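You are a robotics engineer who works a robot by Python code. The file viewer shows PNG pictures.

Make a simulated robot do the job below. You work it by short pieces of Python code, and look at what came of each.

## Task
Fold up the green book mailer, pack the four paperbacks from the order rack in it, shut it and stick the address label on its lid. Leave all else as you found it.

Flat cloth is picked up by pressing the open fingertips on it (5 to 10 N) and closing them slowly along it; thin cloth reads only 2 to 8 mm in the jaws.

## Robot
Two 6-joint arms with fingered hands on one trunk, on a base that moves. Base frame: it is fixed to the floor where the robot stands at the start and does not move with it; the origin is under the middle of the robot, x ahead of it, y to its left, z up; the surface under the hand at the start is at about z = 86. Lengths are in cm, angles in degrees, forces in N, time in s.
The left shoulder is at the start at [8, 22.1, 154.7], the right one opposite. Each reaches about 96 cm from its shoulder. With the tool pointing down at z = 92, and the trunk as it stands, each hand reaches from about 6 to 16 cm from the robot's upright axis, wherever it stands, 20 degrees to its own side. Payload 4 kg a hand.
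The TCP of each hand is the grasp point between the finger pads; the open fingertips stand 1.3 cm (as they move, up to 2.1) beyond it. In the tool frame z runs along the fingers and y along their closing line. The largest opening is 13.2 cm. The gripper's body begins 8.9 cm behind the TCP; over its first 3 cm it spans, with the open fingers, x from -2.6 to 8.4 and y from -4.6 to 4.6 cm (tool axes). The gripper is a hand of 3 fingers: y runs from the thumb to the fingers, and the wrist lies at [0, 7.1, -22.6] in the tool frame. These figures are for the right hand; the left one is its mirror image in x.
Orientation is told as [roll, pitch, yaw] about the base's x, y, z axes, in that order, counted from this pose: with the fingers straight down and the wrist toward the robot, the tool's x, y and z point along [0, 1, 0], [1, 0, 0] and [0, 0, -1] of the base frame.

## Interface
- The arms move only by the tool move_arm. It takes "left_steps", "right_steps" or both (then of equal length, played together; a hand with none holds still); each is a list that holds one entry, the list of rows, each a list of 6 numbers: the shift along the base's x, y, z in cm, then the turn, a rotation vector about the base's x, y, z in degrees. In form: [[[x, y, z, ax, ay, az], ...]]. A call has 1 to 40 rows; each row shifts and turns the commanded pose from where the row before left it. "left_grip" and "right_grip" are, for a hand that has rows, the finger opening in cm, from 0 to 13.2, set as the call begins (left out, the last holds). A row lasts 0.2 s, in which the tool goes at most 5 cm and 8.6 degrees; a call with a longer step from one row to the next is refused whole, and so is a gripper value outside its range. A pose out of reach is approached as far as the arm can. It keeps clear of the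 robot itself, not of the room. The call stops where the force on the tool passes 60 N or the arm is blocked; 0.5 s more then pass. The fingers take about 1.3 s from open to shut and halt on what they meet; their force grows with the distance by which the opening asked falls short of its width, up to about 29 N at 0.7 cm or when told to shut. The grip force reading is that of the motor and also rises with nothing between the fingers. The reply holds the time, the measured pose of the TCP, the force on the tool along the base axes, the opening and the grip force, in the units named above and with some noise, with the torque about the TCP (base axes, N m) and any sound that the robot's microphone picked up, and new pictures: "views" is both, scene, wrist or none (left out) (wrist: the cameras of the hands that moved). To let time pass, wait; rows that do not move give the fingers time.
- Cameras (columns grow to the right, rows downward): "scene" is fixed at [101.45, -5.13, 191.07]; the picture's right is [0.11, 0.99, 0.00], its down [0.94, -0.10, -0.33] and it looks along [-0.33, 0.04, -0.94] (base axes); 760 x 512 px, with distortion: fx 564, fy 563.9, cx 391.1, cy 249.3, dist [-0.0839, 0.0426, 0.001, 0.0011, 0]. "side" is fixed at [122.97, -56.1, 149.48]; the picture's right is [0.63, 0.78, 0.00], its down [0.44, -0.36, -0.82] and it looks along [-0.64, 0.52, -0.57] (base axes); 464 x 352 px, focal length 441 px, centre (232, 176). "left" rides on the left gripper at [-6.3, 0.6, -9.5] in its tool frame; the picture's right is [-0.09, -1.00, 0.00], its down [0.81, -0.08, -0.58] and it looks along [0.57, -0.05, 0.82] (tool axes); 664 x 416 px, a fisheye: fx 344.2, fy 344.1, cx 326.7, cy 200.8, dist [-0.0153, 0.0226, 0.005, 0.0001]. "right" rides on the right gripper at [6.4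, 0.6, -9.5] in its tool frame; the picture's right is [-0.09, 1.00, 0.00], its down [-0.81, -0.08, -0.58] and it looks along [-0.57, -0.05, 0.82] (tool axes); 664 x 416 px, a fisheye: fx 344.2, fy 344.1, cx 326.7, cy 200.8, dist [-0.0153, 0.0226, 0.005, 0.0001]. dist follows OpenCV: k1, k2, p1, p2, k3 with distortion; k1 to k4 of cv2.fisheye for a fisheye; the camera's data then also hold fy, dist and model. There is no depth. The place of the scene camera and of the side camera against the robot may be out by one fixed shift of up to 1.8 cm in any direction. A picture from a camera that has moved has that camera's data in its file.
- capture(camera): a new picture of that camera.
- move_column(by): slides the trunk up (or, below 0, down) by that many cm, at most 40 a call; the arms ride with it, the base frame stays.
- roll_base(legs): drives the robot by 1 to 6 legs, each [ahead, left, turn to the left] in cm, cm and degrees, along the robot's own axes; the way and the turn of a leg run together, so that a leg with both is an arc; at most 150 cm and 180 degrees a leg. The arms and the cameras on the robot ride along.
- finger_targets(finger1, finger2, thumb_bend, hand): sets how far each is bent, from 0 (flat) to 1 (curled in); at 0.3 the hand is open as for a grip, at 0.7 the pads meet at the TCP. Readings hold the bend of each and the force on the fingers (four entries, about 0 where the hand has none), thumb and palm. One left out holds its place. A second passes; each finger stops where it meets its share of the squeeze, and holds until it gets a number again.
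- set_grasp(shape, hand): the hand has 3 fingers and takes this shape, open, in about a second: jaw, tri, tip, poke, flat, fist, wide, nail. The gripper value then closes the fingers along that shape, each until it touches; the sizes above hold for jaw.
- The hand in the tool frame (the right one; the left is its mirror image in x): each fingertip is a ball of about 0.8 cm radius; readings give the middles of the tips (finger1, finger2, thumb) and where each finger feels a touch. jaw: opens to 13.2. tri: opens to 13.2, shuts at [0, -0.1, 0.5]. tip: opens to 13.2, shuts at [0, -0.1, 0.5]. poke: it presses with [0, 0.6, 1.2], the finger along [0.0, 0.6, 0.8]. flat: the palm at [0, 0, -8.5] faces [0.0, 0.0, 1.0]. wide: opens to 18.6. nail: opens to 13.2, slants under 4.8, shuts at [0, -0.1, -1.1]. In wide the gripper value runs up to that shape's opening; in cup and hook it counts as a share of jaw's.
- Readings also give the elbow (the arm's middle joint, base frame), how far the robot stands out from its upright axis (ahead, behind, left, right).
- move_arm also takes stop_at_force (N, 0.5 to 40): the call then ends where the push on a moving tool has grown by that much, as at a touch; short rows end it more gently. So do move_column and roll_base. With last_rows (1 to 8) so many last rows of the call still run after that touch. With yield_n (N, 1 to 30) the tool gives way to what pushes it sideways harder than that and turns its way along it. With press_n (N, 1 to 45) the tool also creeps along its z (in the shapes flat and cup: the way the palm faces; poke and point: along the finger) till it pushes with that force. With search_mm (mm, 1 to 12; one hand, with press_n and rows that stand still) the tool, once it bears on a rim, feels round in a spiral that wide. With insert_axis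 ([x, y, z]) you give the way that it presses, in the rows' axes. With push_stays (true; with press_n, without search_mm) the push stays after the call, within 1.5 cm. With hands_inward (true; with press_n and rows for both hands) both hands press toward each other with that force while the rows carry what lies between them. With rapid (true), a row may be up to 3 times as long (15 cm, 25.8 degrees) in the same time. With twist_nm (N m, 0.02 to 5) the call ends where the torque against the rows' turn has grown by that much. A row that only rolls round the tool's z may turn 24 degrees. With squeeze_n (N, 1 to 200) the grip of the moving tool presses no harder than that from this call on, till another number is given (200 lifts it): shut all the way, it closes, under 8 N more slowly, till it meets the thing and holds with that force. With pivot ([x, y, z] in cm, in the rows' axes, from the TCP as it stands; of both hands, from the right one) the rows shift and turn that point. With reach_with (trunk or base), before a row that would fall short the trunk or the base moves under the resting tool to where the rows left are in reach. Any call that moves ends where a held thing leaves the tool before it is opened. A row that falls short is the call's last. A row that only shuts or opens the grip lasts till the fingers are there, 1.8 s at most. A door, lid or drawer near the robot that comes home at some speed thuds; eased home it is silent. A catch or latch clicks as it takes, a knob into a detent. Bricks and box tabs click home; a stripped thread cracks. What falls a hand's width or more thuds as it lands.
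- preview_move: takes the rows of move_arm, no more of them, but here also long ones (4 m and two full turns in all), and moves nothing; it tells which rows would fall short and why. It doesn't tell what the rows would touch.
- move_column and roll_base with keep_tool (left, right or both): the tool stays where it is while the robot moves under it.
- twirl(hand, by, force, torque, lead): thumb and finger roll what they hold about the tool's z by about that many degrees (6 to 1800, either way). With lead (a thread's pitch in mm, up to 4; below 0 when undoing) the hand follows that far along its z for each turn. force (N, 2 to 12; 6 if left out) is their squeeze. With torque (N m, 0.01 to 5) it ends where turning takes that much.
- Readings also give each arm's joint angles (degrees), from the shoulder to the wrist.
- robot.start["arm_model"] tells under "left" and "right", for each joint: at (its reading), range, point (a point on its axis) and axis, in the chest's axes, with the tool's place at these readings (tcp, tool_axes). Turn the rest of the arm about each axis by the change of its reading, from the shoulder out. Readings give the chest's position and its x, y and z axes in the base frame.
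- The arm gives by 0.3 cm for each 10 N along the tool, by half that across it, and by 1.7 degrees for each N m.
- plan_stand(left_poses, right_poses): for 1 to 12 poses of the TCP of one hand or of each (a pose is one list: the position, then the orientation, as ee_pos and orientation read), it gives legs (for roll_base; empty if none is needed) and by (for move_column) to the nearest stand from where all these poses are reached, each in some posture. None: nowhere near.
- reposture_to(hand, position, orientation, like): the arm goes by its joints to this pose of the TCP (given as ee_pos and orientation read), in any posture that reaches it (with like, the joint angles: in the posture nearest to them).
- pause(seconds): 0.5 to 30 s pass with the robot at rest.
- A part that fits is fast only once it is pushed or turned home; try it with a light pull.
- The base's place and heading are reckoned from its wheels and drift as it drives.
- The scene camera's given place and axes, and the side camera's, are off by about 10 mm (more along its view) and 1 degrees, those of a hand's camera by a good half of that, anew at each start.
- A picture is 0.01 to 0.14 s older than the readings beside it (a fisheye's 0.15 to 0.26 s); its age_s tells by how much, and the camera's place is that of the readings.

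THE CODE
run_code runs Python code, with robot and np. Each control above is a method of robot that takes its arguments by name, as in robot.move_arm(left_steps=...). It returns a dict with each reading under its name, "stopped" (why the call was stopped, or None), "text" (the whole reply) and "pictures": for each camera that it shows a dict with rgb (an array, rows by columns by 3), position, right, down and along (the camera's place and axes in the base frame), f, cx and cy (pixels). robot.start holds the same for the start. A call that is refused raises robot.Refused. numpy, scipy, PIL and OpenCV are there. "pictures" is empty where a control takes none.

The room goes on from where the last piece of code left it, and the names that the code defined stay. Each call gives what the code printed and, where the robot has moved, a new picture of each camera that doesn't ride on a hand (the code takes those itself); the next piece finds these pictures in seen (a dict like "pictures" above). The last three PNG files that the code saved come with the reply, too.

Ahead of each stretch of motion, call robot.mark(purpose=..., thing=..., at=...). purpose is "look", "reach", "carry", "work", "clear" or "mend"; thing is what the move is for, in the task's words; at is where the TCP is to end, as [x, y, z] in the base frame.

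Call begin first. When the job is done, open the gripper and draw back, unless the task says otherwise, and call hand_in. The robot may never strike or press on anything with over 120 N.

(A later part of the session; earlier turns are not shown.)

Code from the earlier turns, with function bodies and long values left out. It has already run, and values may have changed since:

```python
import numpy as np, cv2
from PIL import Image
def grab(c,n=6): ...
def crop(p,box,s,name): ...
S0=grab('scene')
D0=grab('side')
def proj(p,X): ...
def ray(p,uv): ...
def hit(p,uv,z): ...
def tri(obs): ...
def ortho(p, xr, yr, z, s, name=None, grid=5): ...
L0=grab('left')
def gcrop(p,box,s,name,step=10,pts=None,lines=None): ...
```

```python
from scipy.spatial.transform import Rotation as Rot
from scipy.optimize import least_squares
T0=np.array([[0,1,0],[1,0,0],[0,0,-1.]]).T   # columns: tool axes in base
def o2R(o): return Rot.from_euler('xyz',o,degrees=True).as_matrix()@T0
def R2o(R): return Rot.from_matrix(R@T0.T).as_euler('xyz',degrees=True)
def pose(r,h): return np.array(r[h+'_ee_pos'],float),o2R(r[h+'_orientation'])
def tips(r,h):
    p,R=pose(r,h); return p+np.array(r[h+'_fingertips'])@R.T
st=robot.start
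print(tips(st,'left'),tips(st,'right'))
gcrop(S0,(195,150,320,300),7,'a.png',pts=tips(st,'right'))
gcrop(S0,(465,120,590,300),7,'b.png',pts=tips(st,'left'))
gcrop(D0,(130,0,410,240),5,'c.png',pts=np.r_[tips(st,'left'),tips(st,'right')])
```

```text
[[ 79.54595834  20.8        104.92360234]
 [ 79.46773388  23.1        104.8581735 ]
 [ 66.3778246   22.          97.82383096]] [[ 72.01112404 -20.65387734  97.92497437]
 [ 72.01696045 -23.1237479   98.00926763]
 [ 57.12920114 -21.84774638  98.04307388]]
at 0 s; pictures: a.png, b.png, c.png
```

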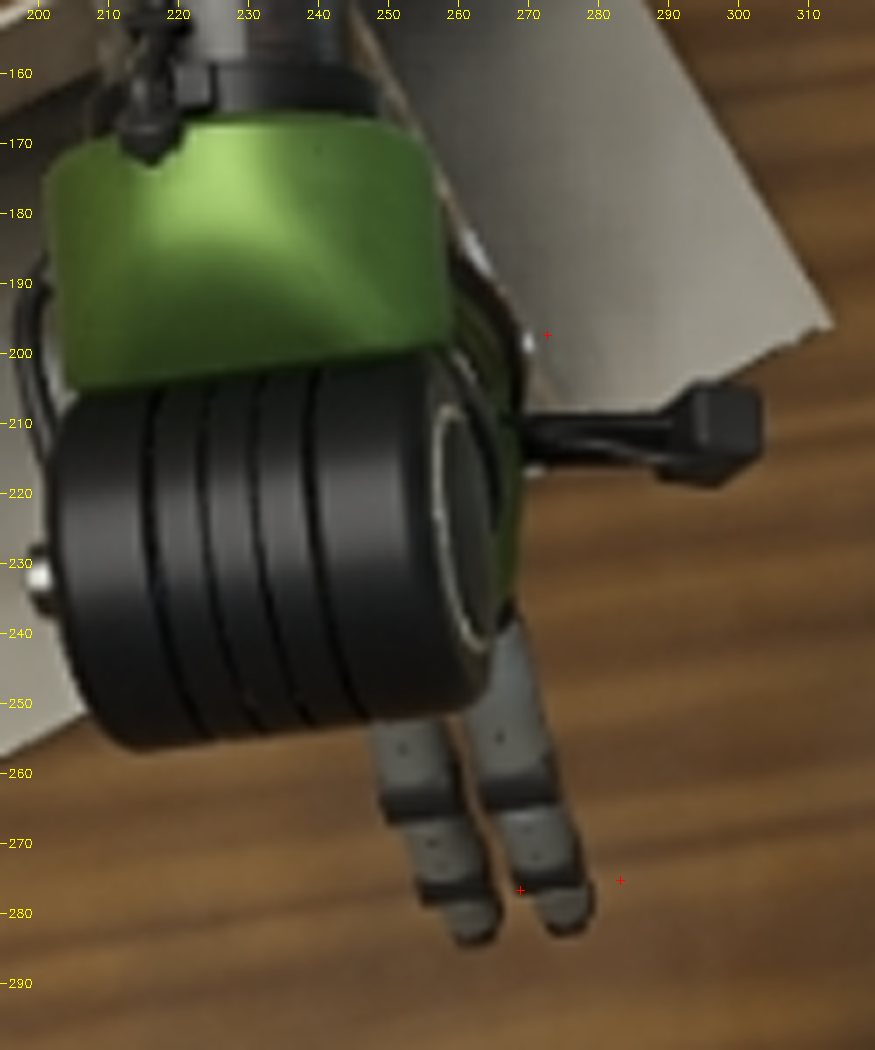

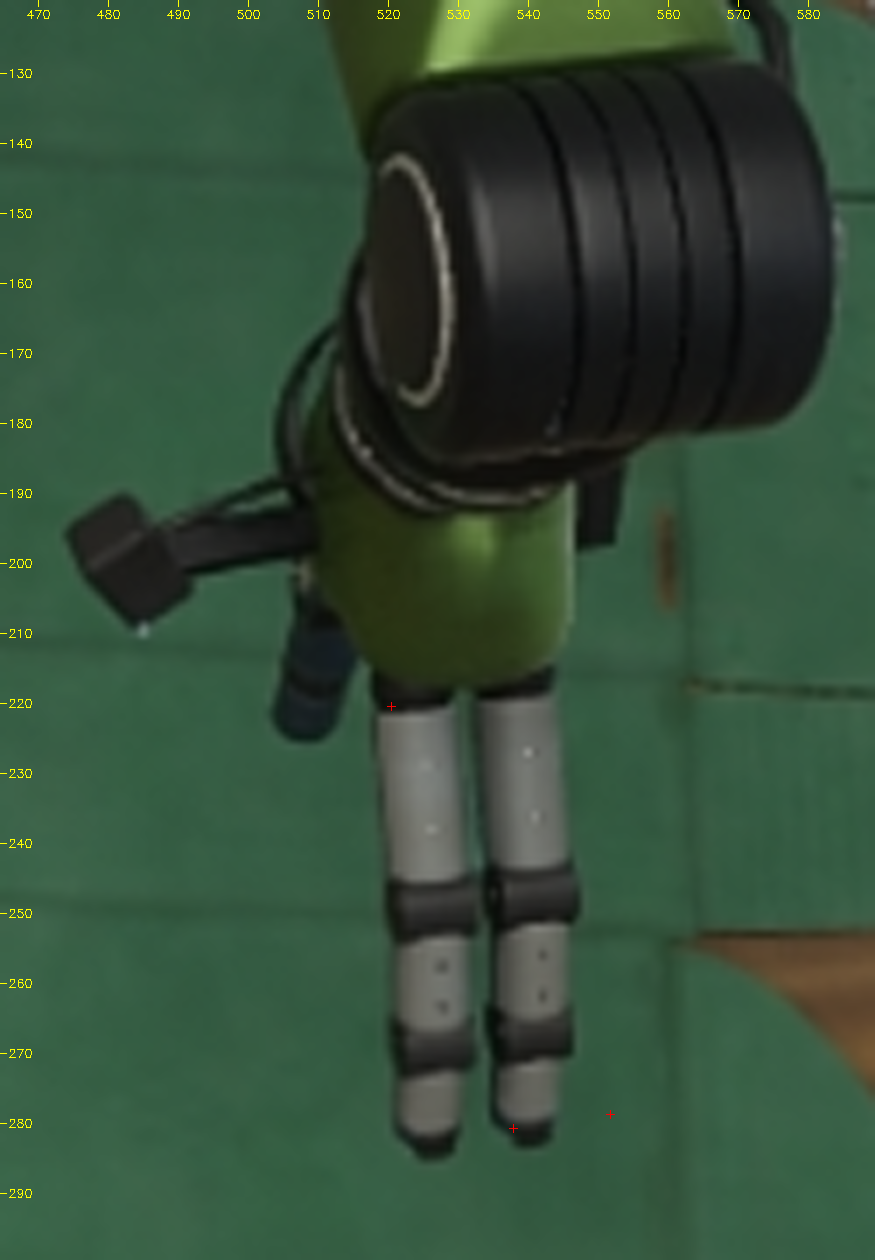

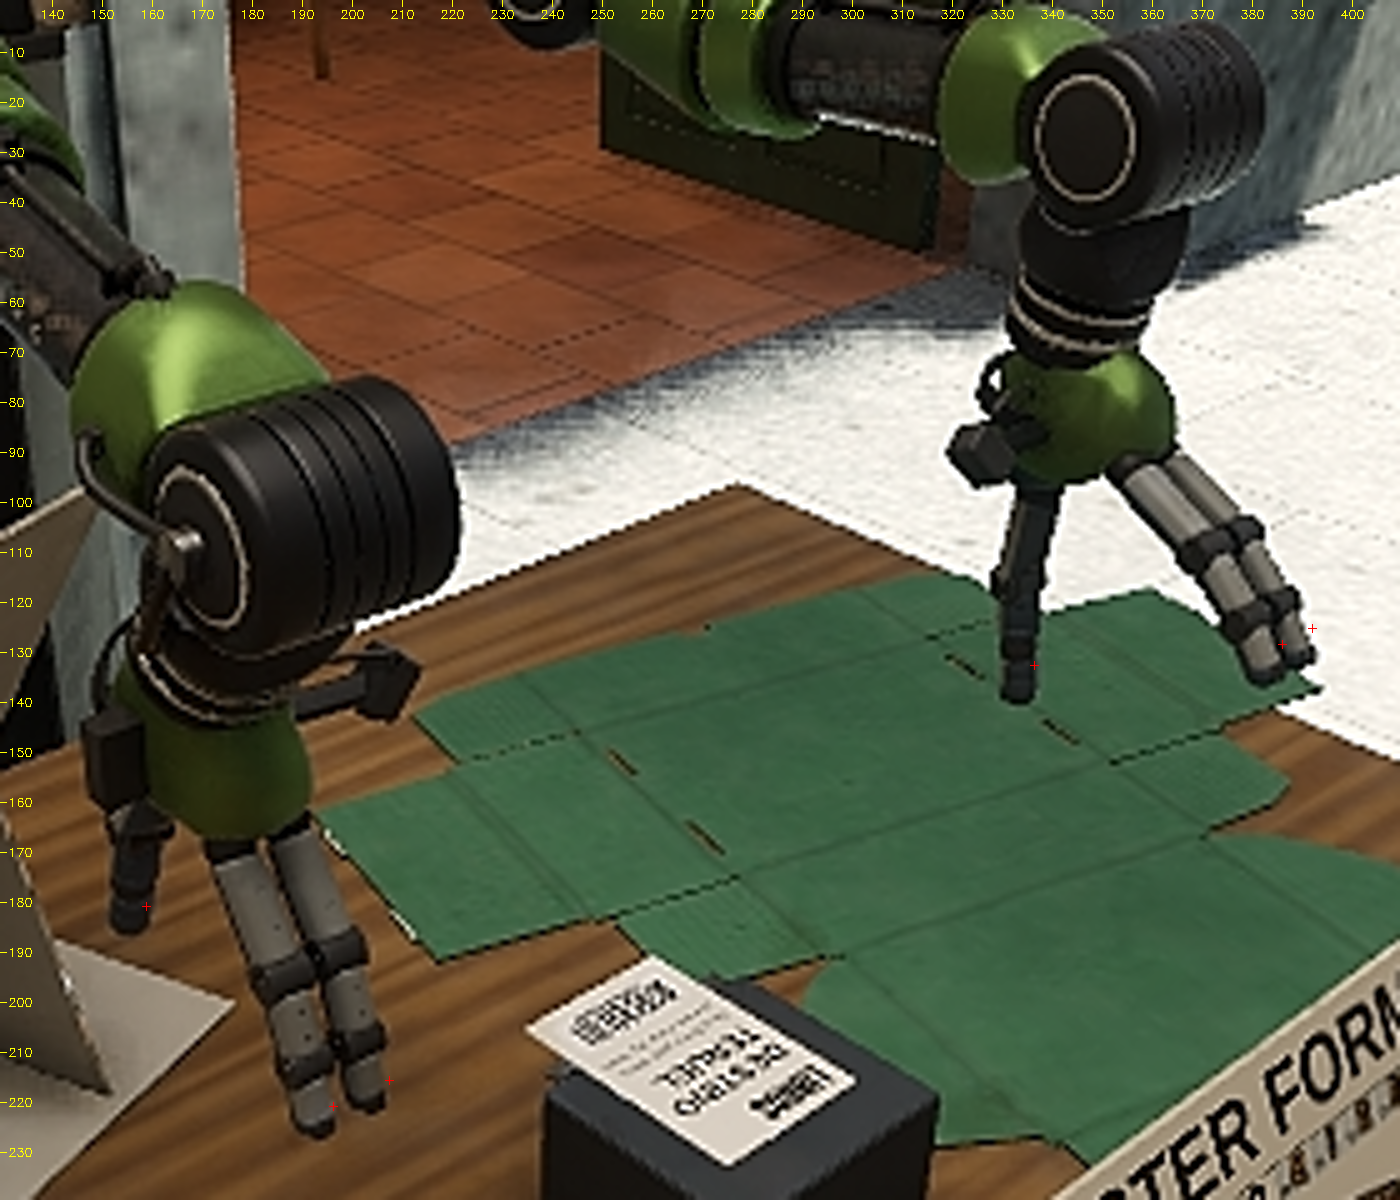

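```python
def adj(p,d):
    q=dict(p); R=Rot.from_rotvec(np.radians(d[3:6])).as_matrix()
    q['position']=np.array(p['position'])+d[:3]
    for k in ['right','down','along']: q[k]=R@np.array(p[k])
    return q
# blank features in (U,V), params: a half depth, b half width, H wall, Vs end of inner side panel, Us its half depth, bl lid half width
def feats(g):
    a,b,H,Vs,Us,bl,Ve,Ue,Vd,Ud,Ud2=g
    return dict(RIf=(-Us,-Vs),RIb=(Us,-Vs),LIf=(-Us,Vs),LIb=(Us,Vs),FR=(-a,-b),BR=(a,-b),BL=(a,b),FL=(-a,b),HR=(a+H,-bl),HL=(a+H,bl),ER=(Ue,-Ve),EL=(Ue,Ve),DL=(Ud,Vd),DR=(Ud,-Vd),DL2=(Ud2,Vd),DR2=(Ud2,-Vd))
oS=dict(RIf=(365.9,139.4),RIb=(360.6,203.4),FR=(444.6,139.9),BR=(442.6,210.1),BL=(562.9,217.6),LIb=(642.9,218.6),LIf=(636.4,153.9),HR=(445.9,248.1),HL=(560.9,253.4),ER=(404.4,236.4),EL=(601.3,247.5),DL=(599.6,317.1),DL2=(598.1,288.9),DR=(407.9,307.6))
oD=dict(RIf=(192.3,162.3),RIb=(217.1,191.2),FR=(245.6,145.9),BR=(277.3,174.8),BL=(351.6,152.3),FL=(314.6,127.1),LIb=(393.9,137.3),LIf=(359.9,117.1),HR=(298.4,190.8),HL=(370.5,166.7),EL=(387.6,155.9))
oL=dict(HL=(415.3,233.7),BL=(489,283.7),FL=(613.7,354.7),LIb=(414.7,365.3),EL=(396.7,299.3),DL=(279.3,221),DL2=(327,248.7))
tl,tr=tips(st,'left'),tips(st,'right')
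fS=[(tl[0],(525.7,280.2)),(tl[1],(539.6,278.6)),(tl[2],(508,221.2)),(tr[0],(275,278.6)),(tr[1],(261.7,280.2))]
fD=[(tl[0],(382.3,132.3)),(tl[1],(388.6,129.2)),(tl[2],(333.2,136.7)),(tr[0],(202.2,217.6)),(tr[1],(192.2,222.8)),(tr[2],(155.2,182.8))]
fL=[(tl[2],(508.3,195)),(tl[0],(102,141))]
def b2w(bp,uv):
    x,y,yaw,z=bp; c,s=np.cos(np.radians(yaw)),np.sin(np.radians(yaw)); uv=np.atleast_2d(np.array(uv,float))
    h=uv[:,2] if uv.shape[1]>2 else np.zeros(len(uv))
    return np.c_[x+c*uv[:,0]-s*uv[:,1],y+s*uv[:,0]+c*uv[:,1],z+h]
def res(x):
    cs,cd,cl=adj(S0,x[0:6]),adj(D0,x[6:12]),adj(L0,x[12:18]); bp=x[18:22]; F=feats(x[22:]); r=[]
    for c,o,f,w in [(cs,oS,fS,1/0.5),(cd,oD,fD,1/0.5),(cl,oL,fL,1/1.5)]:
        for k,uv in o.items(): r+=list((proj(c,b2w(bp,F[k]))[0]-uv)*w)
        for X,uv in f: r+=list((proj(c,X)[0]-uv)*w*0.8)
    r+=list(x[0:3]/1.5)+list(x[3:6]/1)+list(x[6:9]/1.5)+list(x[9:12]/1)+list(x[12:15]/0.4)+list(x[15:18]/0.6)
    return np.array(r)
x0=np.r_[np.zeros(18),52.3,23.4,-9.3,86,8,12.2,8,28.7,7.5,11.2,19.5,14,18.2,29,23]
sol=least_squares(res,x0,loss='soft_l1'); np.set_printoptions(precision=2,suppress=True,linewidth=170)
print(sol.x[:18].reshape(3,6),sol.x[18:22],sol.x[22:]); print(sol.fun)
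dS,dD,dL=sol.x[0:6],sol.x[6:12],sol.x[12:18]; BP0=sol.x[18:22].copy()
Sc,Dc=adj(S0,dS),adj(D0,dD)
for n,a,b in [('card top left',(282,110.5),(146,92)),('poster top',(246,452),(319,256)),('label far r',(335,261),(235,205)),('label far l',(375.5,252.5),(260,190.5)),('label near l',(386.5,310.5),(301,215.5)),('label near r',(345,319),(275,233)),('card foot',(313,196),(176,200)),('table corner',(564.5,52),(277,96))]:
    print(n,tri([(Sc,a),(Dc,b)]))
print('table',hit(Sc,[(564.5,52),(660.4,323.6),(0,144),(300,92)],BP0[3]-0.2))
```

```text
[[ 0.17  0.8   1.47  0.19 -0.05 -1.  ]
 [ 0.72  0.26 -0.34  0.78  0.22  0.25]
 [-0.45  0.25 -0.54  0.51  0.64 -0.15]] [ 52.36  25.8  -10.37  86.45] [ 8.26 12.3   8.04 29.15  7.48 11.53 19.87 14.35 18.58 28.83 23.12]
[ 0.03 -0.36  0.4  -0.71  0.01  0.05  0.55  1.35 -0.36 -0.74  0.59 -0.73 -0.11  0.33 -0.23 -0.02 -0.21  1.55  0.1   0.7  -0.05 -0.59 -0.01  0.57 -0.64  0.01 -0.5  -0.1
  0.23  0.07 -0.29 -0.69  1.03 -0.35  0.58  0.22 -0.74  0.19 -0.65 -0.3   0.32  0.33 -0.46  0.49  0.37  0.3   0.22 -0.45  1.41  0.61  0.36 -0.09 -1.24 -0.11 -0.15 -0.71
 -1.12 -0.11  0.56 -0.56  0.12  0.52 -0.22  0.67  0.24 -0.14  1.07  0.07 -0.89 -0.12 -0.03 -0.23 -0.28  0.63 -0.49 -0.02 -0.22 -0.29  0.06 -0.    0.38 -0.17  0.98  0.19
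 -0.08  0.05  0.09  0.41 -0.01 -0.62  0.11  0.53  0.98  0.19 -0.05 -1.    0.48  0.18 -0.23  0.78  0.22  0.25 -1.12  0.62 -1.36  0.85  1.06 -0.24]
card top left (array([ 47.06, -15.92, 112.36]), [array([-3.1, -2.6]), array([2.9, 1.4])])
poster top (array([100.55, -23.75, 112.1 ]), [array([0.4, 0.7]), array([-0.8, -0.3])])
label far r (array([ 68.64, -10.24,  93.78]), [array([-0.2, -0.2]), array([0.3, 0.1])])
label far l (array([67.85, -2.65, 93.6 ]), [array([-0.3, -0.3]), array([0.3, 0.1])])
label near l (array([79.11, -1.92, 93.59]), [array([0.2, 0.3]), array([-0.3, -0.1])])
label near r (array([79.66, -9.48, 93.45]), [array([0.1, 0.1]), array([-0.1, -0.1])])
card foot (array([ 51.54, -13.95,  86.56]), [array([-0.6, -0.6]), array([0.7, 0.3])])
table corner (array([22.13, 46.54, 86.36]), [array([-0.2, -0.3]), array([0.2, 0.1])])
table [[ 22.14  46.63  86.25]
 [ 86.82  50.63  86.25]
 [ 29.79 -82.05  86.25]
 [ 25.76 -14.79  86.25]]
at 0 s; pictures: none, as the robot has not moved
```

```python
def intool(cam,uv,r,h,x):
    p,R=pose(r,h); o=(np.array(cam['position'])-p)@R; d=ray(cam,uv)[0]@R; t=(x-o[0])/d[0]; return o+t*d
for n,uv,x in [('mcp',(355,93),-1.2),('pip',(371,110.5),-1.2),('dip',(378.5,124),-1.2),('nail',(383.5,135.5),-1.2),('tmcp',(337,96),0),('tpip',(333.3,116),0),('tdip',(333.2,129),0)]: print('L',n,intool(Dc,uv,st,'left',x))
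for n,uv,x in [('mcp',(176,169),-1.2),('pip',(186,196),-1.2),('dip',(190.5,213.5),-1.2),('nail',(193,226),-1.2),('tpip',(158,164),0),('tdip',(156,176),0)]: print('R',n,intool(Dc,uv,st,'right',x))
Lc=adj(L0,dL)
for n,uv,x in [('tpip',(535,292),0),('tdip',(516,222),0),('nail',(529,186),0),('pip',(35,225),-1.2),('dip',(75,152),-1.2)]: print('Lcam',n,intool(Lc,uv,st,'left',x))
print('card',hit(Sc,[(282,110.5),(46,227)],112.3),hit(Sc,[(313,196),(127,293),(94,217)],86.5))
print('poster',hit(Sc,[(246,452),(546,395)],112.1),hit(Sc,[(279,429),(504,386.5)],86.5))
print('disp',hit(Sc,[(327,279),(391,266),(401.5,323),(335,335)],93.4))
AM=st['arm_model']
def chest(r): return np.array(r['chest position'],float),np.array(r['chest axes'],float).T
def fkc(h,q,pts=False):
    m=AM[h]; R=np.eye(3); t=np.zeros(3); J=[];A=[]
    for i in range(7):
        a=np.array(m['axis'][i],float); p=np.array(m['point'][i],float)
        J.append(R@p+t); A.append(R@a)
        if i==2: continue
        Ri=cv2.Rodrigues(a/np.linalg.norm(a)*np.radians(q[i]-m['at'][i]))[0]
        t=R@(p-Ri@p)+t; R=R@Ri
    P=R@np.array(m['tcp'])+t; RR=R@np.array(m['tool_axes']).T
    return (P,RR,np.array(J),np.array(A)) if pts else (P,RR)
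for h in ['left','right']:
    c,C=chest(st); P,RR=fkc(h,st[h+'_joint angles']); print(c+C@P,R2o(C@RR))
IDX=[0,1,3,4,5,6]
def ik(h,p,R,ch,q0,it=40):
    c,C=ch; p=C.T@(np.array(p)-c); R=C.T@R; q=np.array(q0,float); lim=np.array(AM[h]['range'],float)
    for k in range(it):
        P,RR,J,A=fkc(h,q,True); U,_,Vt=np.linalg.svd(RR); RR=U@Vt
        e=np.r_[p-P,cv2.Rodrigues(R@RR.T)[0].ravel()*20]
        if np.linalg.norm(e)<0.02: break
        Jm=np.array([np.r_[np.cross(A[i],P-J[i]),A[i]*20] for i in IDX]).T
        dq=np.degrees(Jm.T@np.linalg.solve(Jm@Jm.T+0.5*np.eye(6),e)); dq*=min(1,25/np.abs(dq).max())
        q[IDX]+=dq; q=np.clip(q,lim[:,0],lim[:,1])
    return q,np.linalg.norm(e)
print(ik('left',[50,30,90],o2R([0,-40,0]),chest(st),st['left_joint angles']))
print(robot.preview_move(left_steps=[[[50-72.8,8,90-101.8,0,-11.4,0]]])['text'])
print(robot.plan_stand(left_poses=[[45,45,90,0,-60,-60]],right_poses=[[45,30,87,0,-30,30]]))
```

```text
L mcp [-1.2   2.98 -8.92]
L pip [-1.2   5.98 -4.59]
L dip [-1.2   7.03 -1.49]
L nail [-1.2   7.58  1.1 ]
L tmcp [ 0.   -3.21 -8.98]
L tpip [ 0.   -5.84 -4.56]
L tdip [ 0.   -6.91 -1.47]
R mcp [-1.2   3.18 -8.82]
R pip [-1.2   5.93 -4.6 ]
R dip [-1.2   7.09 -1.42]
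R nail [-1.2   7.71  1.07]
R tpip [ 0.   -5.52 -5.  ]
R tdip [ 0.   -6.85 -1.5 ]
Lcam tpip [ 0.   -6.15 -4.31]
Lcam tdip [ 0.   -6.99 -1.25]
Lcam nail [ 0.   -9.01  1.25]
Lcam pip [-1.2   6.8  -4.24]
Lcam dip [-1.2   8.02 -0.51]
card [[ 47.59 -15.45 112.3 ]
 [ 63.59 -53.8  112.3 ]] [[ 51.66 -13.84  86.5 ]
 [ 67.72 -52.11  86.5 ]
 [ 50.44 -59.58  86.5 ]]
poster [[100.46 -23.81 112.1 ]
 [ 98.13  18.24 112.1 ]] [[ 96.8  -23.81  86.5 ]
 [ 94.46  17.97  86.5 ]]
disp [[ 71.83 -12.01  93.4 ]
 [ 70.82  -0.08  93.4 ]
 [ 81.61   0.43  93.4 ]
 [ 82.28 -11.55  93.4 ]]
[ 72.59  22.18 102.01] [  0.  -28.9  -0. ]
[ 64.26 -21.75  98.74] [-0.   -0.1  -0.08]
(array([ 13.39,  -6.15,   0.  ,  93.76,   0.01, -87.61, -13.39]), np.float64(0.0027128954417501155))
every row is in reach
left fingertips at the last pose, as now bent (base frame): [[55.9, 28.9, 94.4], [55.9, 31.3, 94.4], [44.4, 30.1, 84.8]]
{'stopped': None, 'text': 'legs: [[7.5, 15.0, 0.0]]\nby: -10.0', 'legs': [[7.5, 15.0, 0.0]], 'by': -10.0, 'pictures': {}}
at 0 s; pictures: scene, side
```

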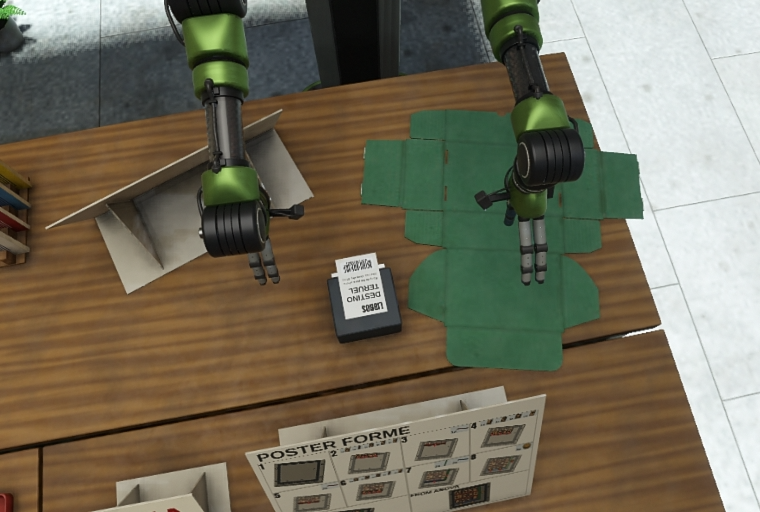

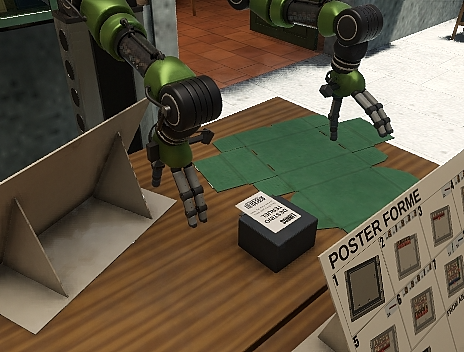

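```python
TC=np.array([22.14,46.6]); TY=3.45; ZT=86.25
def circ(x,y,r,z=0): a=np.linspace(0,2*np.pi,25); return np.c_[x+r*np.cos(a),y+r*np.sin(a),np.full(25,z)]
S1=dict(Sc); S1['rgb']=np.clip(255*(Sc['rgb']/255.)**0.6,0,255).astype(np.uint8)
D1=dict(Dc); D1['rgb']=np.clip(255*(Dc['rgb']/255.)**0.6,0,255).astype(np.uint8)
ls=[circ(0,0,29,0),circ(-18,34,29,0),circ(0,0,29,20)]
gcrop(S1,(0,0,760,200),2,'a.png',50,lines=ls)
gcrop(D1,(0,0,464,220),3,'b.png',50,lines=ls)
print(hit(Dc,[(175,88),(318,52),(250,28),(350,50),(464,36)],0)); print(hit(Sc,[(380,0),(560,0),(760,0),(0,0)],0))
```

```text
[[-183.66  129.53    0.  ]
 [-173.58  299.31    0.  ]
 [-284.33  300.84    0.  ]
 [-157.37  331.32    0.  ]
 [-109.13  478.19    0.  ]]
[[ -78.99   14.42   -0.  ]
 [ -70.03   92.76    0.  ]
 [ -61.1   183.23    0.  ]
 [-103.67 -154.05    0.  ]]
at 0 s; pictures: a.png, b.png
```

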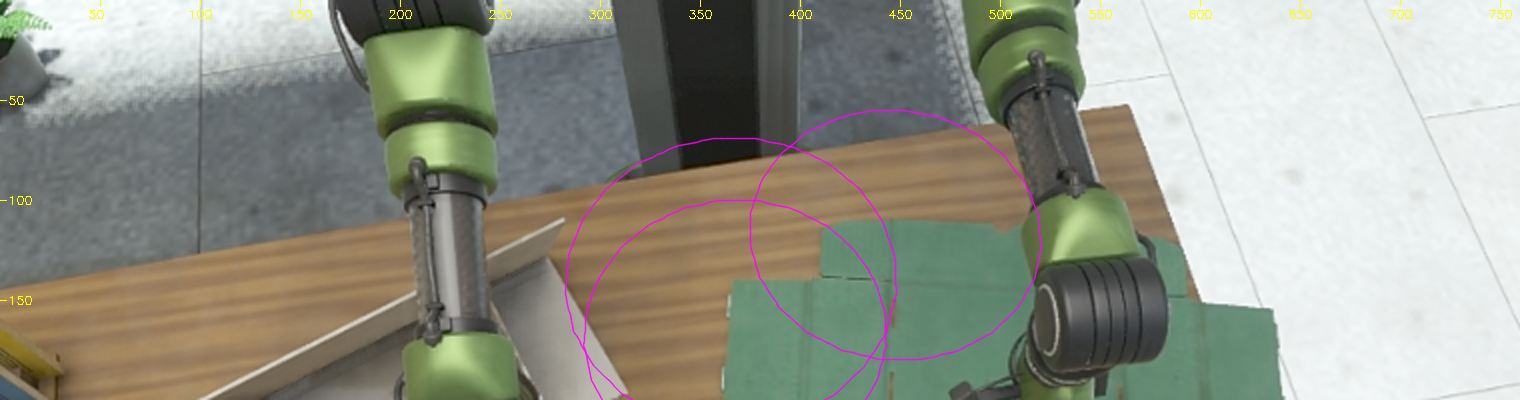

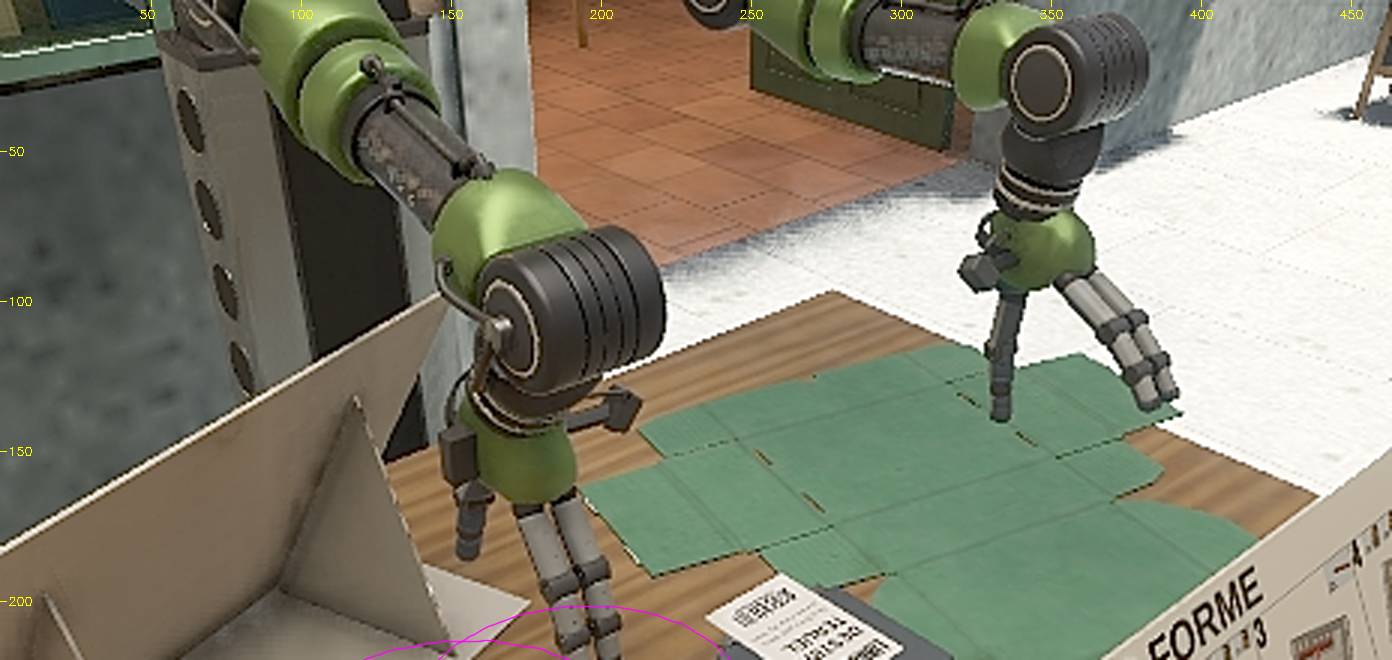

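```python
from scipy.spatial.transform import Slerp, RotationSpline
from scipy.interpolate import PchipInterpolator
def nrm(v): v=np.array(v,float); return v/np.linalg.norm(v)
def RV(v): return Rot.from_rotvec(np.radians(np.array(v,float))).as_matrix()
def Rz(a): return RV([0,0,a])
def finger(b,side,x):
    a0=53.2-65.7*b; a=np.radians([a0,a0-48.3*b,a0-78.3*b]); P=[np.array([3.1,-8.9])]
    for L,t in zip([5.2,3.3,2.0],a): P.append(P[-1]+L*np.array([np.sin(t),np.cos(t)]))
    return np.array([[x,side*(q[0]+(0.08 if side<0 else 0)),q[1]-(0.06 if side<0 else 0)] for q in P])
_bs=np.linspace(0,0.7,71); _ws=np.array([2*finger(b,1,0)[-1,1]-1.6 for b in _bs])
def w2b(w): return float(np.interp(w,_ws[::-1],_bs[::-1]))
def thumbtip(w): return finger(w2b(w),-1,0)[-1]
def fingtip(w): return finger(w2b(w),1,0)[-1]
def seg(a,b,r,n):
    a=np.array(a,float); b=np.array(b,float); k=max(2,int(np.linalg.norm(b-a)/(0.6*r))+1); return [(q,r,n) for q in np.linspace(a,b,k)]
_hc={}
def hand_sph(h,bends):
    key=(h,)+tuple(np.round(bends,2))
    if key in _hc: return _hc[key]
    m=1 if h=='right' else -1; S=[]
    for b,side,x,n in [(bends[0],1,1.2*m,'f1'),(bends[1],1,-1.2*m,'f2'),(bends[2],-1,0,'th')]:
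        P=finger(b,side,x)
        for i,(r,nn) in enumerate([(1.05,'p'),(0.95,'m'),(0.8,'d')]): S+=seg(P[i],P[i+1],r,n+nn)
    S+=seg((0,-1.9,-11.2),(0,1.9,-11.2),2.8,'palm')+seg((0,0.3,-14.3),(0,7.1,-22.6),3.5,'neck')+seg((2.5*m,0.6,-11),(6*m,0.6,-10.6),0.8,'boom')
    S+=[(np.array([6.9*m,0.6,-10.2]),1.9,'cam'),(np.array([-2.8*m,-1.5,-11.5]),1.5,'box')]
    _hc[key]=(np.array([s[0] for s in S]),np.array([s[1] for s in S]),[s[2] for s in S]); return _hc[key]
def body(h,p,R,w,ch=None,q=None):
    bends=[w2b(w)]*3 if np.isscalar(w) else w
    c,r,n=hand_sph(h,bends); c=p+c@R.T; n=list(n)
    if q is not None:
        _,_,J,A=fkc(h,q,True); J=ch[0]+J@ch[1].T; A=A@ch[1].T
        S=seg(J[5]-2*A[5],J[5]+2*A[5],4.6,'wrist')+seg(J[3],J[5],4.2,'fore')+seg(J[1],J[3],5.5,'upper')
        c=np.r_[c,[s[0] for s in S]]; r=np.r_[r,[s[1] for s in S]]; n+=[s[2] for s in S]
    return c,r,n
GA,GB,GH=8.26,12.3,8.05
def hinge(pt,ax,ang):
    R=RV(nrm(ax)*ang); pt=np.array(pt,float); return lambda X:(X-pt)@R.T+pt
def panels(A):
    g=lambda k:A.get(k,0); a,b,H=GA,GB,GH; Q=lambda l:np.array([[u,v,0.] for u,v in l]); P={}
    P['base']=Q([(-a,-b),(a,-b),(a,b),(-a,b)])
    hf=hinge((-a,0,0),(0,1,0),g('F')); hb=hinge((a,0,0),(0,-1,0),g('B')); hl=hinge((a+H,0,0),(0,-1,0),g('lid')); ht=hinge((a+H+15.9,0,0),(0,-1,0),g('tuck'))
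    e=12.1
    P['F']=hf(Q([(-a,-e),(-a,e),(-a-H,e),(-a-H,-e)])); P['B']=hb(Q([(a,-e),(a,e),(a+H,e),(a+H,-e)]))
    P['lid']=hb(hl(Q([(a+H,-11.4),(a+H,11.4),(a+H+15.9,11.4),(a+H+15.9,-11.4)])))
    u=a+H+15.9; P['tuck']=hb(hl(ht(Q([(u,-10.9),(u,10.9),(u+6.3,10.9),(u+7.6,9.5),(u+7.6,-9.5),(u+6.3,-10.9)]))))
    for s,n in [(1,'L'),(-1,'R')]:
        ear=lambda t:Q([(t*(a+0.15),s*e),(t*(a+0.15),s*19.85),(t*14.4,s*19.85),(t*15.6,s*17.4),(t*(a+H-0.2),s*e)])
        P['eF'+n]=hf(hinge((0,s*e,0),(s,0,0),g('eF'+n))(ear(-1))); P['eB'+n]=hb(hinge((0,s*e,0),(s,0,0),g('eB'+n))(ear(1)))
        P['d'+n]=hb(hl(hinge((0,s*11.3,0),(s,0,0),g('d'+n))(Q([(a+H+0.2,s*11.3),(17.4,s*14.3),(19.8,s*16.9),(23.1,s*18.58),(28.83,s*18.58),(31.4,s*11.3)]))))
        h0=hinge((0,s*b,0),(s,0,0),g('S'+n)); t=g('I'+n); h1=hinge((0,s*(b+8.2),0),(s,0,0),t/2); h2=hinge((0,s*(b+9.0),0),(s,0,0),t/2)
        P['S'+n]=h0(Q([(-a,s*b),(a,s*b),(a,s*(b+8.2)),(-a,s*(b+8.2))]))
        P['I'+n]=h0(h1(h2(Q([(-7.6,s*(b+9.0)),(7.6,s*(b+9.0)),(7.5,s*29.15),(-7.5,s*29.15)]))))
    return P
def wpanels(bp,A): return {k:b2w(bp,v) for k,v in panels(A).items()}
def pdist(X,poly):
    n=nrm(np.cross(poly[1]-poly[0],poly[2]-poly[1])); d=(X-poly[0])@n; ins=np.ones(len(X),bool); best=np.full(len(X),1e9)
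    for i in range(len(poly)):
        a,b=poly[i],poly[(i+1)%len(poly)]; e=b-a
        ins&=(np.cross(e,X-a)@n>=0); t=np.clip((X-a)@e/(e@e),0,1); best=np.minimum(best,np.linalg.norm(X-a-t[:,None]*e,axis=1))
    return np.where(ins,np.abs(d),best)
def t2w(l): return b2w((TC[0],TC[1],TY,ZT),l)
def env():
    E={'table':t2w([(0,0,0),(0,-160,0),(120,-160,0),(120,0,0)]),'apronF':t2w([(0,0,0),(0,-160,0),(0,-160,-6),(0,0,-6)]),'apronL':t2w([(0,0,0),(120,0,0),(120,0,-6),(0,0,-6)]),
    'card':np.array([(47.6,-15.5,112.3),(63.6,-53.8,112.3),(50.4,-59.6,86.4),(34.4,-21.3,86.4)]),
    'poster':np.array([(100.5,-23.8,112.1),(98.1,18.2,112.1),(98.1,18.2,86.3),(100.5,-23.8,86.3)]),
    'disp':np.array([(68,-12,93.7),(67.5,0,93.7),(81.6,0.4,93.7),(82.3,-11.6,93.7)])}
    return E
def clear(B,polys,thr=1.5):
    c,r,n=B; out=[]
    for k,pl in polys.items():
        d=pdist(c,pl)-r; i=np.argmin(d)
        if d[i]<thr: out.append(f'{k}:{n[i]}:{d[i]:.1f}')
    return out
def handdist(B1,B2):
    d=np.linalg.norm(B1[0][:,None]-B2[0][None],axis=2)-B1[1][:,None]-B2[1][None]; i,j=np.unravel_index(np.argmin(d),d.shape); return f'{B1[2][i]}-{B2[2][j]}:{d[i,j]:.1f}'
AX=np.array([0,-0.638,0.77]); BX=np.array([0,0.77,0.638])
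def probeR(d,f):
    d=nrm(d); f=np.array(f,float); f=nrm(f-(f@d)*d); a=nrm(AX); b=nrm(BX)
    return np.c_[d,f,np.cross(d,f)]@np.c_[a,b,np.cross(a,b)].T
def dirv(az,el): az,el=np.radians([az,el]); return np.array([np.cos(az)*np.cos(el),np.sin(az)*np.cos(el),-np.sin(el)])
def probe(bp,uvz,d,f,w=13.2):
    R=Rz(bp[2])@probeR(d,f); return b2w(bp,uvz)[0]-R@thumbtip(w),R
def stand(x,y,hd,by): return np.array([x,y,154.72+by])+Rz(hd)@np.array([0.5,0.17,0]),Rz(hd)@np.array(st['chest axes']).T
print(thumbtip(13.2),fingtip(13.2),fingtip(0),fingtip(18.6))
BPT=np.array([33.16,34.94,TY,86.4])
keys={'dragL':('left',probe(BP0,(-1,6,0.8),dirv(-5,60),(1,0.5,0))),
'dragR':('right',probe(BP0,(-1,-5,0.8),dirv(30,60),(1,-0.5,0))),
'holdL':('left',probe(BPT,(-1,6,0.8),dirv(-5,60),(1,0.5,0))),
'holdR':('right',probe(BPT,(-1,-5,0.8),dirv(30,60),(1,-0.5,0))),
'F0':('left',probe(BPT,(-13.5,5,-1.5),dirv(-40,5),(0,0,1))),
'F1':('left',probe(BPT,(-5.5,5,5),dirv(-40,15),(0,0,1))),
'B0':('left',probe(BPT,(20.5,13.6,-1.5),dirv(-75,0),(0,0,-1))),
'B1':('left',probe(BPT,(2.5,10,11),dirv(-100,10),(1,0,0))),
'S0':('left',probe(BPT,(0,24,-1.5),dirv(-80,0),(0,0,-1))),
'S1':('left',probe(BPT,(0,8,3),dirv(-90,50),(0,0,-1))),
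'S1R':('right',probe(BPT,(0,-8,3),dirv(90,50),(0,0,-1))),
}
for sx,by in [(-18.7,-15),(-18.7,-25),(-12,-15),(-12,-22)]:
    ch=stand(sx,32,TY,by); print(sx,by)
    for k,(h,(p,R)) in keys.items():
        q,e=ik(h,p,R,ch,[0,10,0,80,0,-60,0],100); print('  ',k,np.round(q),round(e,2))
```

```text
[ 0.   -7.48  0.46] [0.   7.4  0.52] [0.   0.8  0.56] [ 0.  10.1 -1.1]
-18.7 -15
   dragL [-26.  24.   0.  77.  -4. -71.  43.] 0.0
   dragR [ -7.  12.   0.  94.   5. -77.  51.] 0.01
   holdL [-32.  -9.   0. 117. -13. -81.  61.] 0.0
   holdR [-23. -10.   0. 119.   4. -80.  53.] 0.0
   F0 [   0.  -32.    0.   88.  118.  -47. -133.] 0.0
   F1 [ -0. -29.   0. 108.  79. -39. -88.] 0.0
   B0 [ 17.  37.   0.  27.  89. -91.  63.] 6.82
   B1 [  17.   19.    0.   72.   79. -115.   -2.] 1.0
   S0 [  36.   26.    0.   36.   78. -113.   60.] 0.01
   S1 [   0.   11.    0.  100.   42. -106.  104.] 0.0
   S1R [   1.   11.    0.  100.   43. -107.  103.] 0.0
-18.7 -25
   dragL [-26.  27.   0.  89.  -4. -86.  42.] 0.0
   dragR [ -7.  17.   0. 105.   5. -92.  52.] 0.0
   holdL [-32.  -3.   0. 129. -13. -99.  57.] 0.01
   holdR [-23.  -4.   0. 131.   4. -98.  54.] 0.0
   F0 [   0.  -40.    0.  111.  104.  -42. -113.] 0.0
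   F1 [ -0. -32.   0. 127.  62. -44. -66.] 0.0
   B0 [ 17.  51.   0.   8.  89. -91.  60.] 1.12
   B1 [  17.   19.    0.   88.   88. -115.   16.] 2.01
   S0 [  36.   17.    0.   68.   88. -115.   85.] 0.28
   S1 [   0.   17.    0.  110.   47. -115.  116.] 1.24
   S1R [   1.   17.    0.  110.   47. -115.  115.] 1.52
-12 -15
   dragL [-30.  14.   0.  91.  -5. -75.  46.] 0.0
   dragR [ -9.   2.   0. 106.   4. -79.  53.] 0.0
   holdL [-39. -17.   0. 124. -16. -82.  68.] 0.0
   holdR [-29. -19.   0. 127.   1. -78.  59.] 0.01
   F0 [   9.  -40.    0.   90.  115.  -56. -135.] 0.0
   F1 [  2. -39.   0. 113.  85. -40. -97.] 0.02
   B0 [ 19.  33.   0.  27.  88. -93.  60.] 2.47
   B1 [  20.    8.    0.   86.   81. -115.    1.] 3.03
   S0 [  41.   14.    0.   54.   78. -115.   66.] 2.12
   S1 [   1.    1.    0.  112.   43. -108.  105.] 0.0
   S1R [   1.    1.    0.  112.   43. -108.  105.] 0.0
-12 -22
   dragL [-30.  16.   0.  99.  -5. -86.  45.] 0.0
   dragR [ -9.   6.   0. 115.   4. -91.  54.] 0.0
   holdL [-39. -14.   0. 134. -16. -94.  65.] 0.0
   holdR [-29. -15.   0. 136.   1. -91.  60.] 0.0
   F0 [   9.  -47.    0.  107.  108.  -52. -124.] 0.0
   F1 [  2. -42.   0. 126.  74. -42. -82.] 0.0
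   B0 [ 19.  31.   0.  41.  89. -94.  72.] 0.0
   B1 [  20.    9.    0.   97.   88. -115.   15.] 3.64
   S0 [  41.   10.    0.   73.   86. -115.   82.] 3.16
   S1 [   1.    5.    0.  120.   46. -115.  114.] 0.86
   S1R [   1.    5.    0.  120.   46. -115.  114.] 0.81
at 0 s; pictures: none, as the robot has not moved
```

```python
keys={'dragL':('left',probe(BP0,(-1,6,0.8),dirv(-20,60),(1,0.3,0))),
'dragR':('right',probe(BP0,(-1,-5,0.8),dirv(15,50),(1,-0.3,0))),
'holdL':('left',probe(BPT,(-1,6,0.8),dirv(-30,60),(1,0.3,0))),
'holdR':('right',probe(BPT,(-1,-4,0.8),dirv(15,45),(0.5,-1,0))),
'holdR2':('right',probe(BPT,(0,-4,0.8),dirv(60,60),(0,-1,0))),
'F0':('left',probe(BPT,(-13.5,5,-1.5),dirv(-45,5),(0,0,1))),
'F1':('left',probe(BPT,(-6,5,5),dirv(-45,20),(0,0,1))),
'B0':('left',probe(BPT,(20.5,13.6,-1.5),dirv(-70,0),(1,0,0))),
'B1':('left',probe(BPT,(3.5,10,11),dirv(-80,10),(1,0,0))),
'S0':('left',probe(BPT,(0,24,-1.5),dirv(-70,0),(0,0,-1))),
'S1':('left',probe(BPT,(0,8,3),dirv(-90,50),(0,0,-1))),
}
def margin(h,q): lim=np.array(AM[h]['range'],float); return np.minimum(q-lim[:,0],lim[:,1]-q)[IDX].min()
out=[]
for sx in [-20,-14,-8]:
  for sy in [38,46,54]:
    for hd in [0,-15,-30]:
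      for by in [-12,-20]:
        ch=stand(sx,sy,hd,by); ms=[]
        for k,(h,(p,R)) in keys.items():
            q,e=ik(h,p,R,ch,[0,10,0,80,0,-60,0],40); ms.append(margin(h,q)-10*e*(e>0.05))
        out.append((round(min(ms),1),sx,sy,hd,by,list(keys)[int(np.argmin(ms))]))
for o in sorted(out,reverse=True)[:15]: print(o)
```

```text
(np.float64(17.0), -20, 54, -30, -12, 'S0')
(np.float64(16.7), -14, 54, -15, -12, 'holdR2')
(np.float64(15.2), -20, 46, -15, -12, 'B0')
(np.float64(12.7), -8, 54, 0, -12, 'holdR2')
(np.float64(12.7), -20, 54, -30, -20, 'holdR2')
(np.float64(12.4), -8, 46, 0, -12, 'F0')
(np.float64(10.6), -8, 54, -15, -12, 'F0')
(np.float64(10.5), -20, 46, -15, -20, 'S1')
(np.float64(9.6), -14, 54, -30, -12, 'S0')
(np.float64(9.4), -14, 46, -15, -12, 'S0')
(np.float64(9.2), -20, 46, 0, -20, 'holdR2')
(np.float64(8.5), -20, 54, -15, -20, 'holdR2')
(np.float64(8.4), -14, 54, -30, -20, 'holdR2')
(np.float64(8.4), -14, 46, -15, -20, 'S0')
(np.float64(7.8), -14, 46, 0, -20, 'holdR2')
at 0 s; pictures: none, as the robot has not moved
```

```python
LAST=dict(st); CMD={h:pose(st,h) for h in ['left','right']}
def upd(r,sync=()):
    global LAST
    LAST=dict(r)
    for h in sync: CMD[h]=pose(r,h)
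    return r
def show(r,hs=('left','right')):
    print('t',r['clock'],'stopped:',r['stopped'],'base',r['robot x, y, heading'],'chestz',r['chest position'][2])
    for h in hs: print(' ',h,r[h+'_ee_pos'],r[h+'_orientation'],'F',r[h+'_contact_force'],'w',r[h+'_width'],'gf',r[h+'_finger_force'],r[h+'_finger forces'],'q',r[h+'_joint angles'])
    known=('clock','left_','right_','trunk travel','robot x','stands out','chest ')
    for l in r['text'].split('\n'):
        if not l.startswith(known): print('  >',l)
def drive(x,y,hd,**kw):
    x0,y0,h0=LAST['robot x, y, heading']; D=Rz(-h0)[:2,:2]@np.array([x-x0,y-y0]); t=np.radians(hd-h0)
    M=np.eye(2) if abs(t)<1e-4 else np.array([[np.sin(t),-(1-np.cos(t))],[1-np.cos(t),np.sin(t)]])/t
    a,l=np.linalg.solve(M,D); r=upd(robot.roll_base(legs=[[float(a),float(l),float(hd-h0)]],**kw),('left','right')); show(r); return r
def rotang(Ra,Rb): return np.degrees(np.linalg.norm(Rot.from_matrix(Rb@Ra.T).as_rotvec()))
def plan(W,v=3.0,om=6.0,ease=True,n=None,lin=False):
    """W: {hand:[(p,R),...]} equal length; returns {hand:[poses]} sampled per row"""
    K={h:[CMD[h]]+list(w) for h,w in W.items()}; m=len(next(iter(K.values())))
    vs=np.broadcast_to(v,m-1)
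    dt=[max(max(np.linalg.norm(k[i+1][0]-k[i][0])/vs[i],rotang(k[i][1],k[i+1][1])/om,1e-3) for k in K.values()) for i in range(m-1)]
    t=np.r_[0,np.cumsum(dt)]; T=t[-1]
    N=n or int(np.ceil(T+(2 if ease else 0)))
    while True:
        wv=np.ones(N)
        if ease and N>=4: wv[0]=wv[-1]=0.35; wv[1]=wv[-2]=0.75
        s=np.minimum(np.cumsum(wv)/wv.sum()*T,T); out={}; ok=True
        for h,k in K.items():
            Pm=np.array([a[0] for a in k])
            ps=np.stack([np.interp(s,t,Pm[:,j]) for j in range(3)],1) if (lin or m==2) else PchipInterpolator(t,Pm)(s)
            Rs=Slerp(t,Rot.from_matrix([a[1] for a in k]))(s).as_matrix(); out[h]=list(zip(ps,Rs))
            a=[CMD[h]]+out[h]
            if max(np.linalg.norm(a[i+1][0]-a[i][0]) for i in range(N))>4.8 or max(rotang(a[i][1],a[i+1][1]) for i in range(N))>8.4: ok=False
        if ok: return out
        N+=1
def rows_of(h,ps):
    a=[CMD[h]]+list(ps); return [[float(x) for x in np.r_[a[i+1][0]-a[i][0],np.degrees(Rot.from_matrix(a[i+1][1]@a[i][1].T).as_rotvec())]] for i in range(len(ps))]
def check(PL,polys=None,w={},thr=1.5,ch=None,every=1,pf=None):
    ch=ch or chest(LAST); q={h:np.array(LAST[h+'_joint angles']) for h in CMD}; N=len(next(iter(PL.values()))); E=env(); mm=99
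    for i in range(N):
        B={}; msg=''
        for h in CMD:
            p,R=PL[h][i] if h in PL else CMD[h]
            q[h],e=ik(h,p,R,ch,q[h]); ww=w.get(h,LAST[h+'_width']); ww=ww[i] if isinstance(ww,list) else ww
            B[h]=body(h,p,R,ww,ch,q[h]); mg=margin(h,q[h])
            if h in PL: mm=min(mm,mg)
            if e>0.1 or mg<4 or abs(q[h][5])<8: msg+=f' {h} IK e={e:.1f} q={np.round(q[h])}'
            c=clear(B[h],{**E,**(pf(i) if pf else (polys or {}))},thr)
            if c and (h in PL or pf): msg+=f' {h} {c}'
        hd=handdist(B['left'],B['right'])
        if float(hd.split(':')[1])<3: msg+=' hands '+hd
        if msg and (i%every==0 or i==N-1): print(i,msg)
    print('rows',N,'min joint margin',round(mm),'end q',{h:np.round(q[h]) for h in PL})
def run(PL,grip={},quiet=False,**kw):
    N=len(next(iter(PL.values())))
    for a in range(0,N,40):
        k=dict(kw)
        for h in PL:
            k[h+'_steps']=[rows_of(h,PL[h][a:a+40])]
            if h in grip and a==0: k[h+'_grip']=grip[h]
        r=upd(robot.move_arm(**k))
        for h in PL:
            CMD[h]=PL[h][min(a+39,N-1)]; p,R=pose(r,h); e=np.linalg.norm(p-CMD[h][0]); ea=rotang(R,CMD[h][1])
            if r['stopped'] or 'press_n' in kw or 'yield_n' in kw or e>1.0 or ea>3: CMD[h]=(p,R)
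            if not quiet and (e>0.25 or ea>0.7): print('  off',h,np.round(p-PL[h][min(a+39,N-1)][0],2),round(ea,1))
        if r['stopped']: break
    if not quiet: show(r,list(PL))
    return r
def L3(p): return [round(float(x),1) for x in p]
robot.mark(purpose='reach',thing='green book mailer',at=L3(keys['dragL'][1][0]))
r=drive(-17,50,-15)
```

```text
t 3.6 stopped: None base [-16.68, 49.26, -16.0] chestz 154.69
  left [59.77, 50.42, 101.56] [-0.1, -28.5, -16.0] F [0.6, 0.5, -0.7] w 13.19 gf 0.0 [0.0, 0.0, 0.1, 0.0, 0.0, 0.0] q [0.0, 36.7, 0.0, 56.5, 0.0, -104.5, 0.0]
  right [39.75, 10.61, 98.54] [0.0, 0.1, -16.0] F [-0.1, -0.3, -0.1] w 13.21 gf 0.0 [0.0, 0.0, 0.0, 0.0, 0.0, 0.0] q [-0.3, 49.7, 0.0, 26.2, 0.2, -115.8, 0.3]
at 4 s; pictures: scene, side
```

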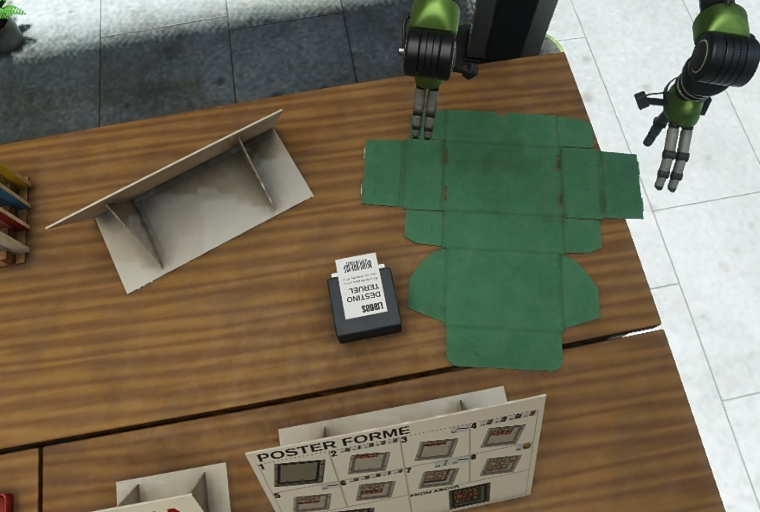

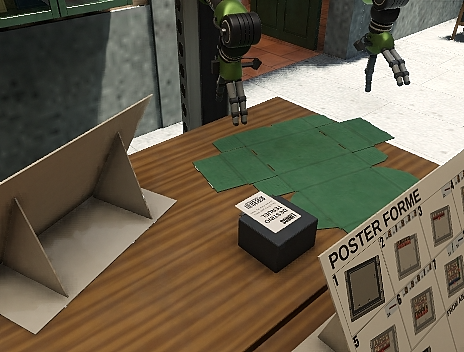

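```python
def cam(c,n=3):
    p=grab(c,n)
    if c=='scene': return adj(p,dS)
    if c=='side': return adj(p,dD)
    return p
S=cam('scene'); D=cam('side'); Rr=cam('right'); Lr=cam('left')
print(S['position'],D['position'])
tp=np.r_[tips(LAST,'left'),tips(LAST,'right')]
pl=[np.r_[v,v[:1]] for v in wpanels(BP0,{}).values()]
gcrop(S,(380,60,740,260),4,'a.png',20,pts=tp,lines=pl)
gcrop(D,(200,30,430,160),6,'b.png',pts=tp)
Image.fromarray(np.r_[Rr['rgb'],Lr['rgb']]).resize((996,1248),Image.LANCZOS).save('c.png')
```

```text
[101.62  -4.33 192.54] [123.69 -55.84 149.14]
at 4 s; pictures: a.png, b.png, c.png
```

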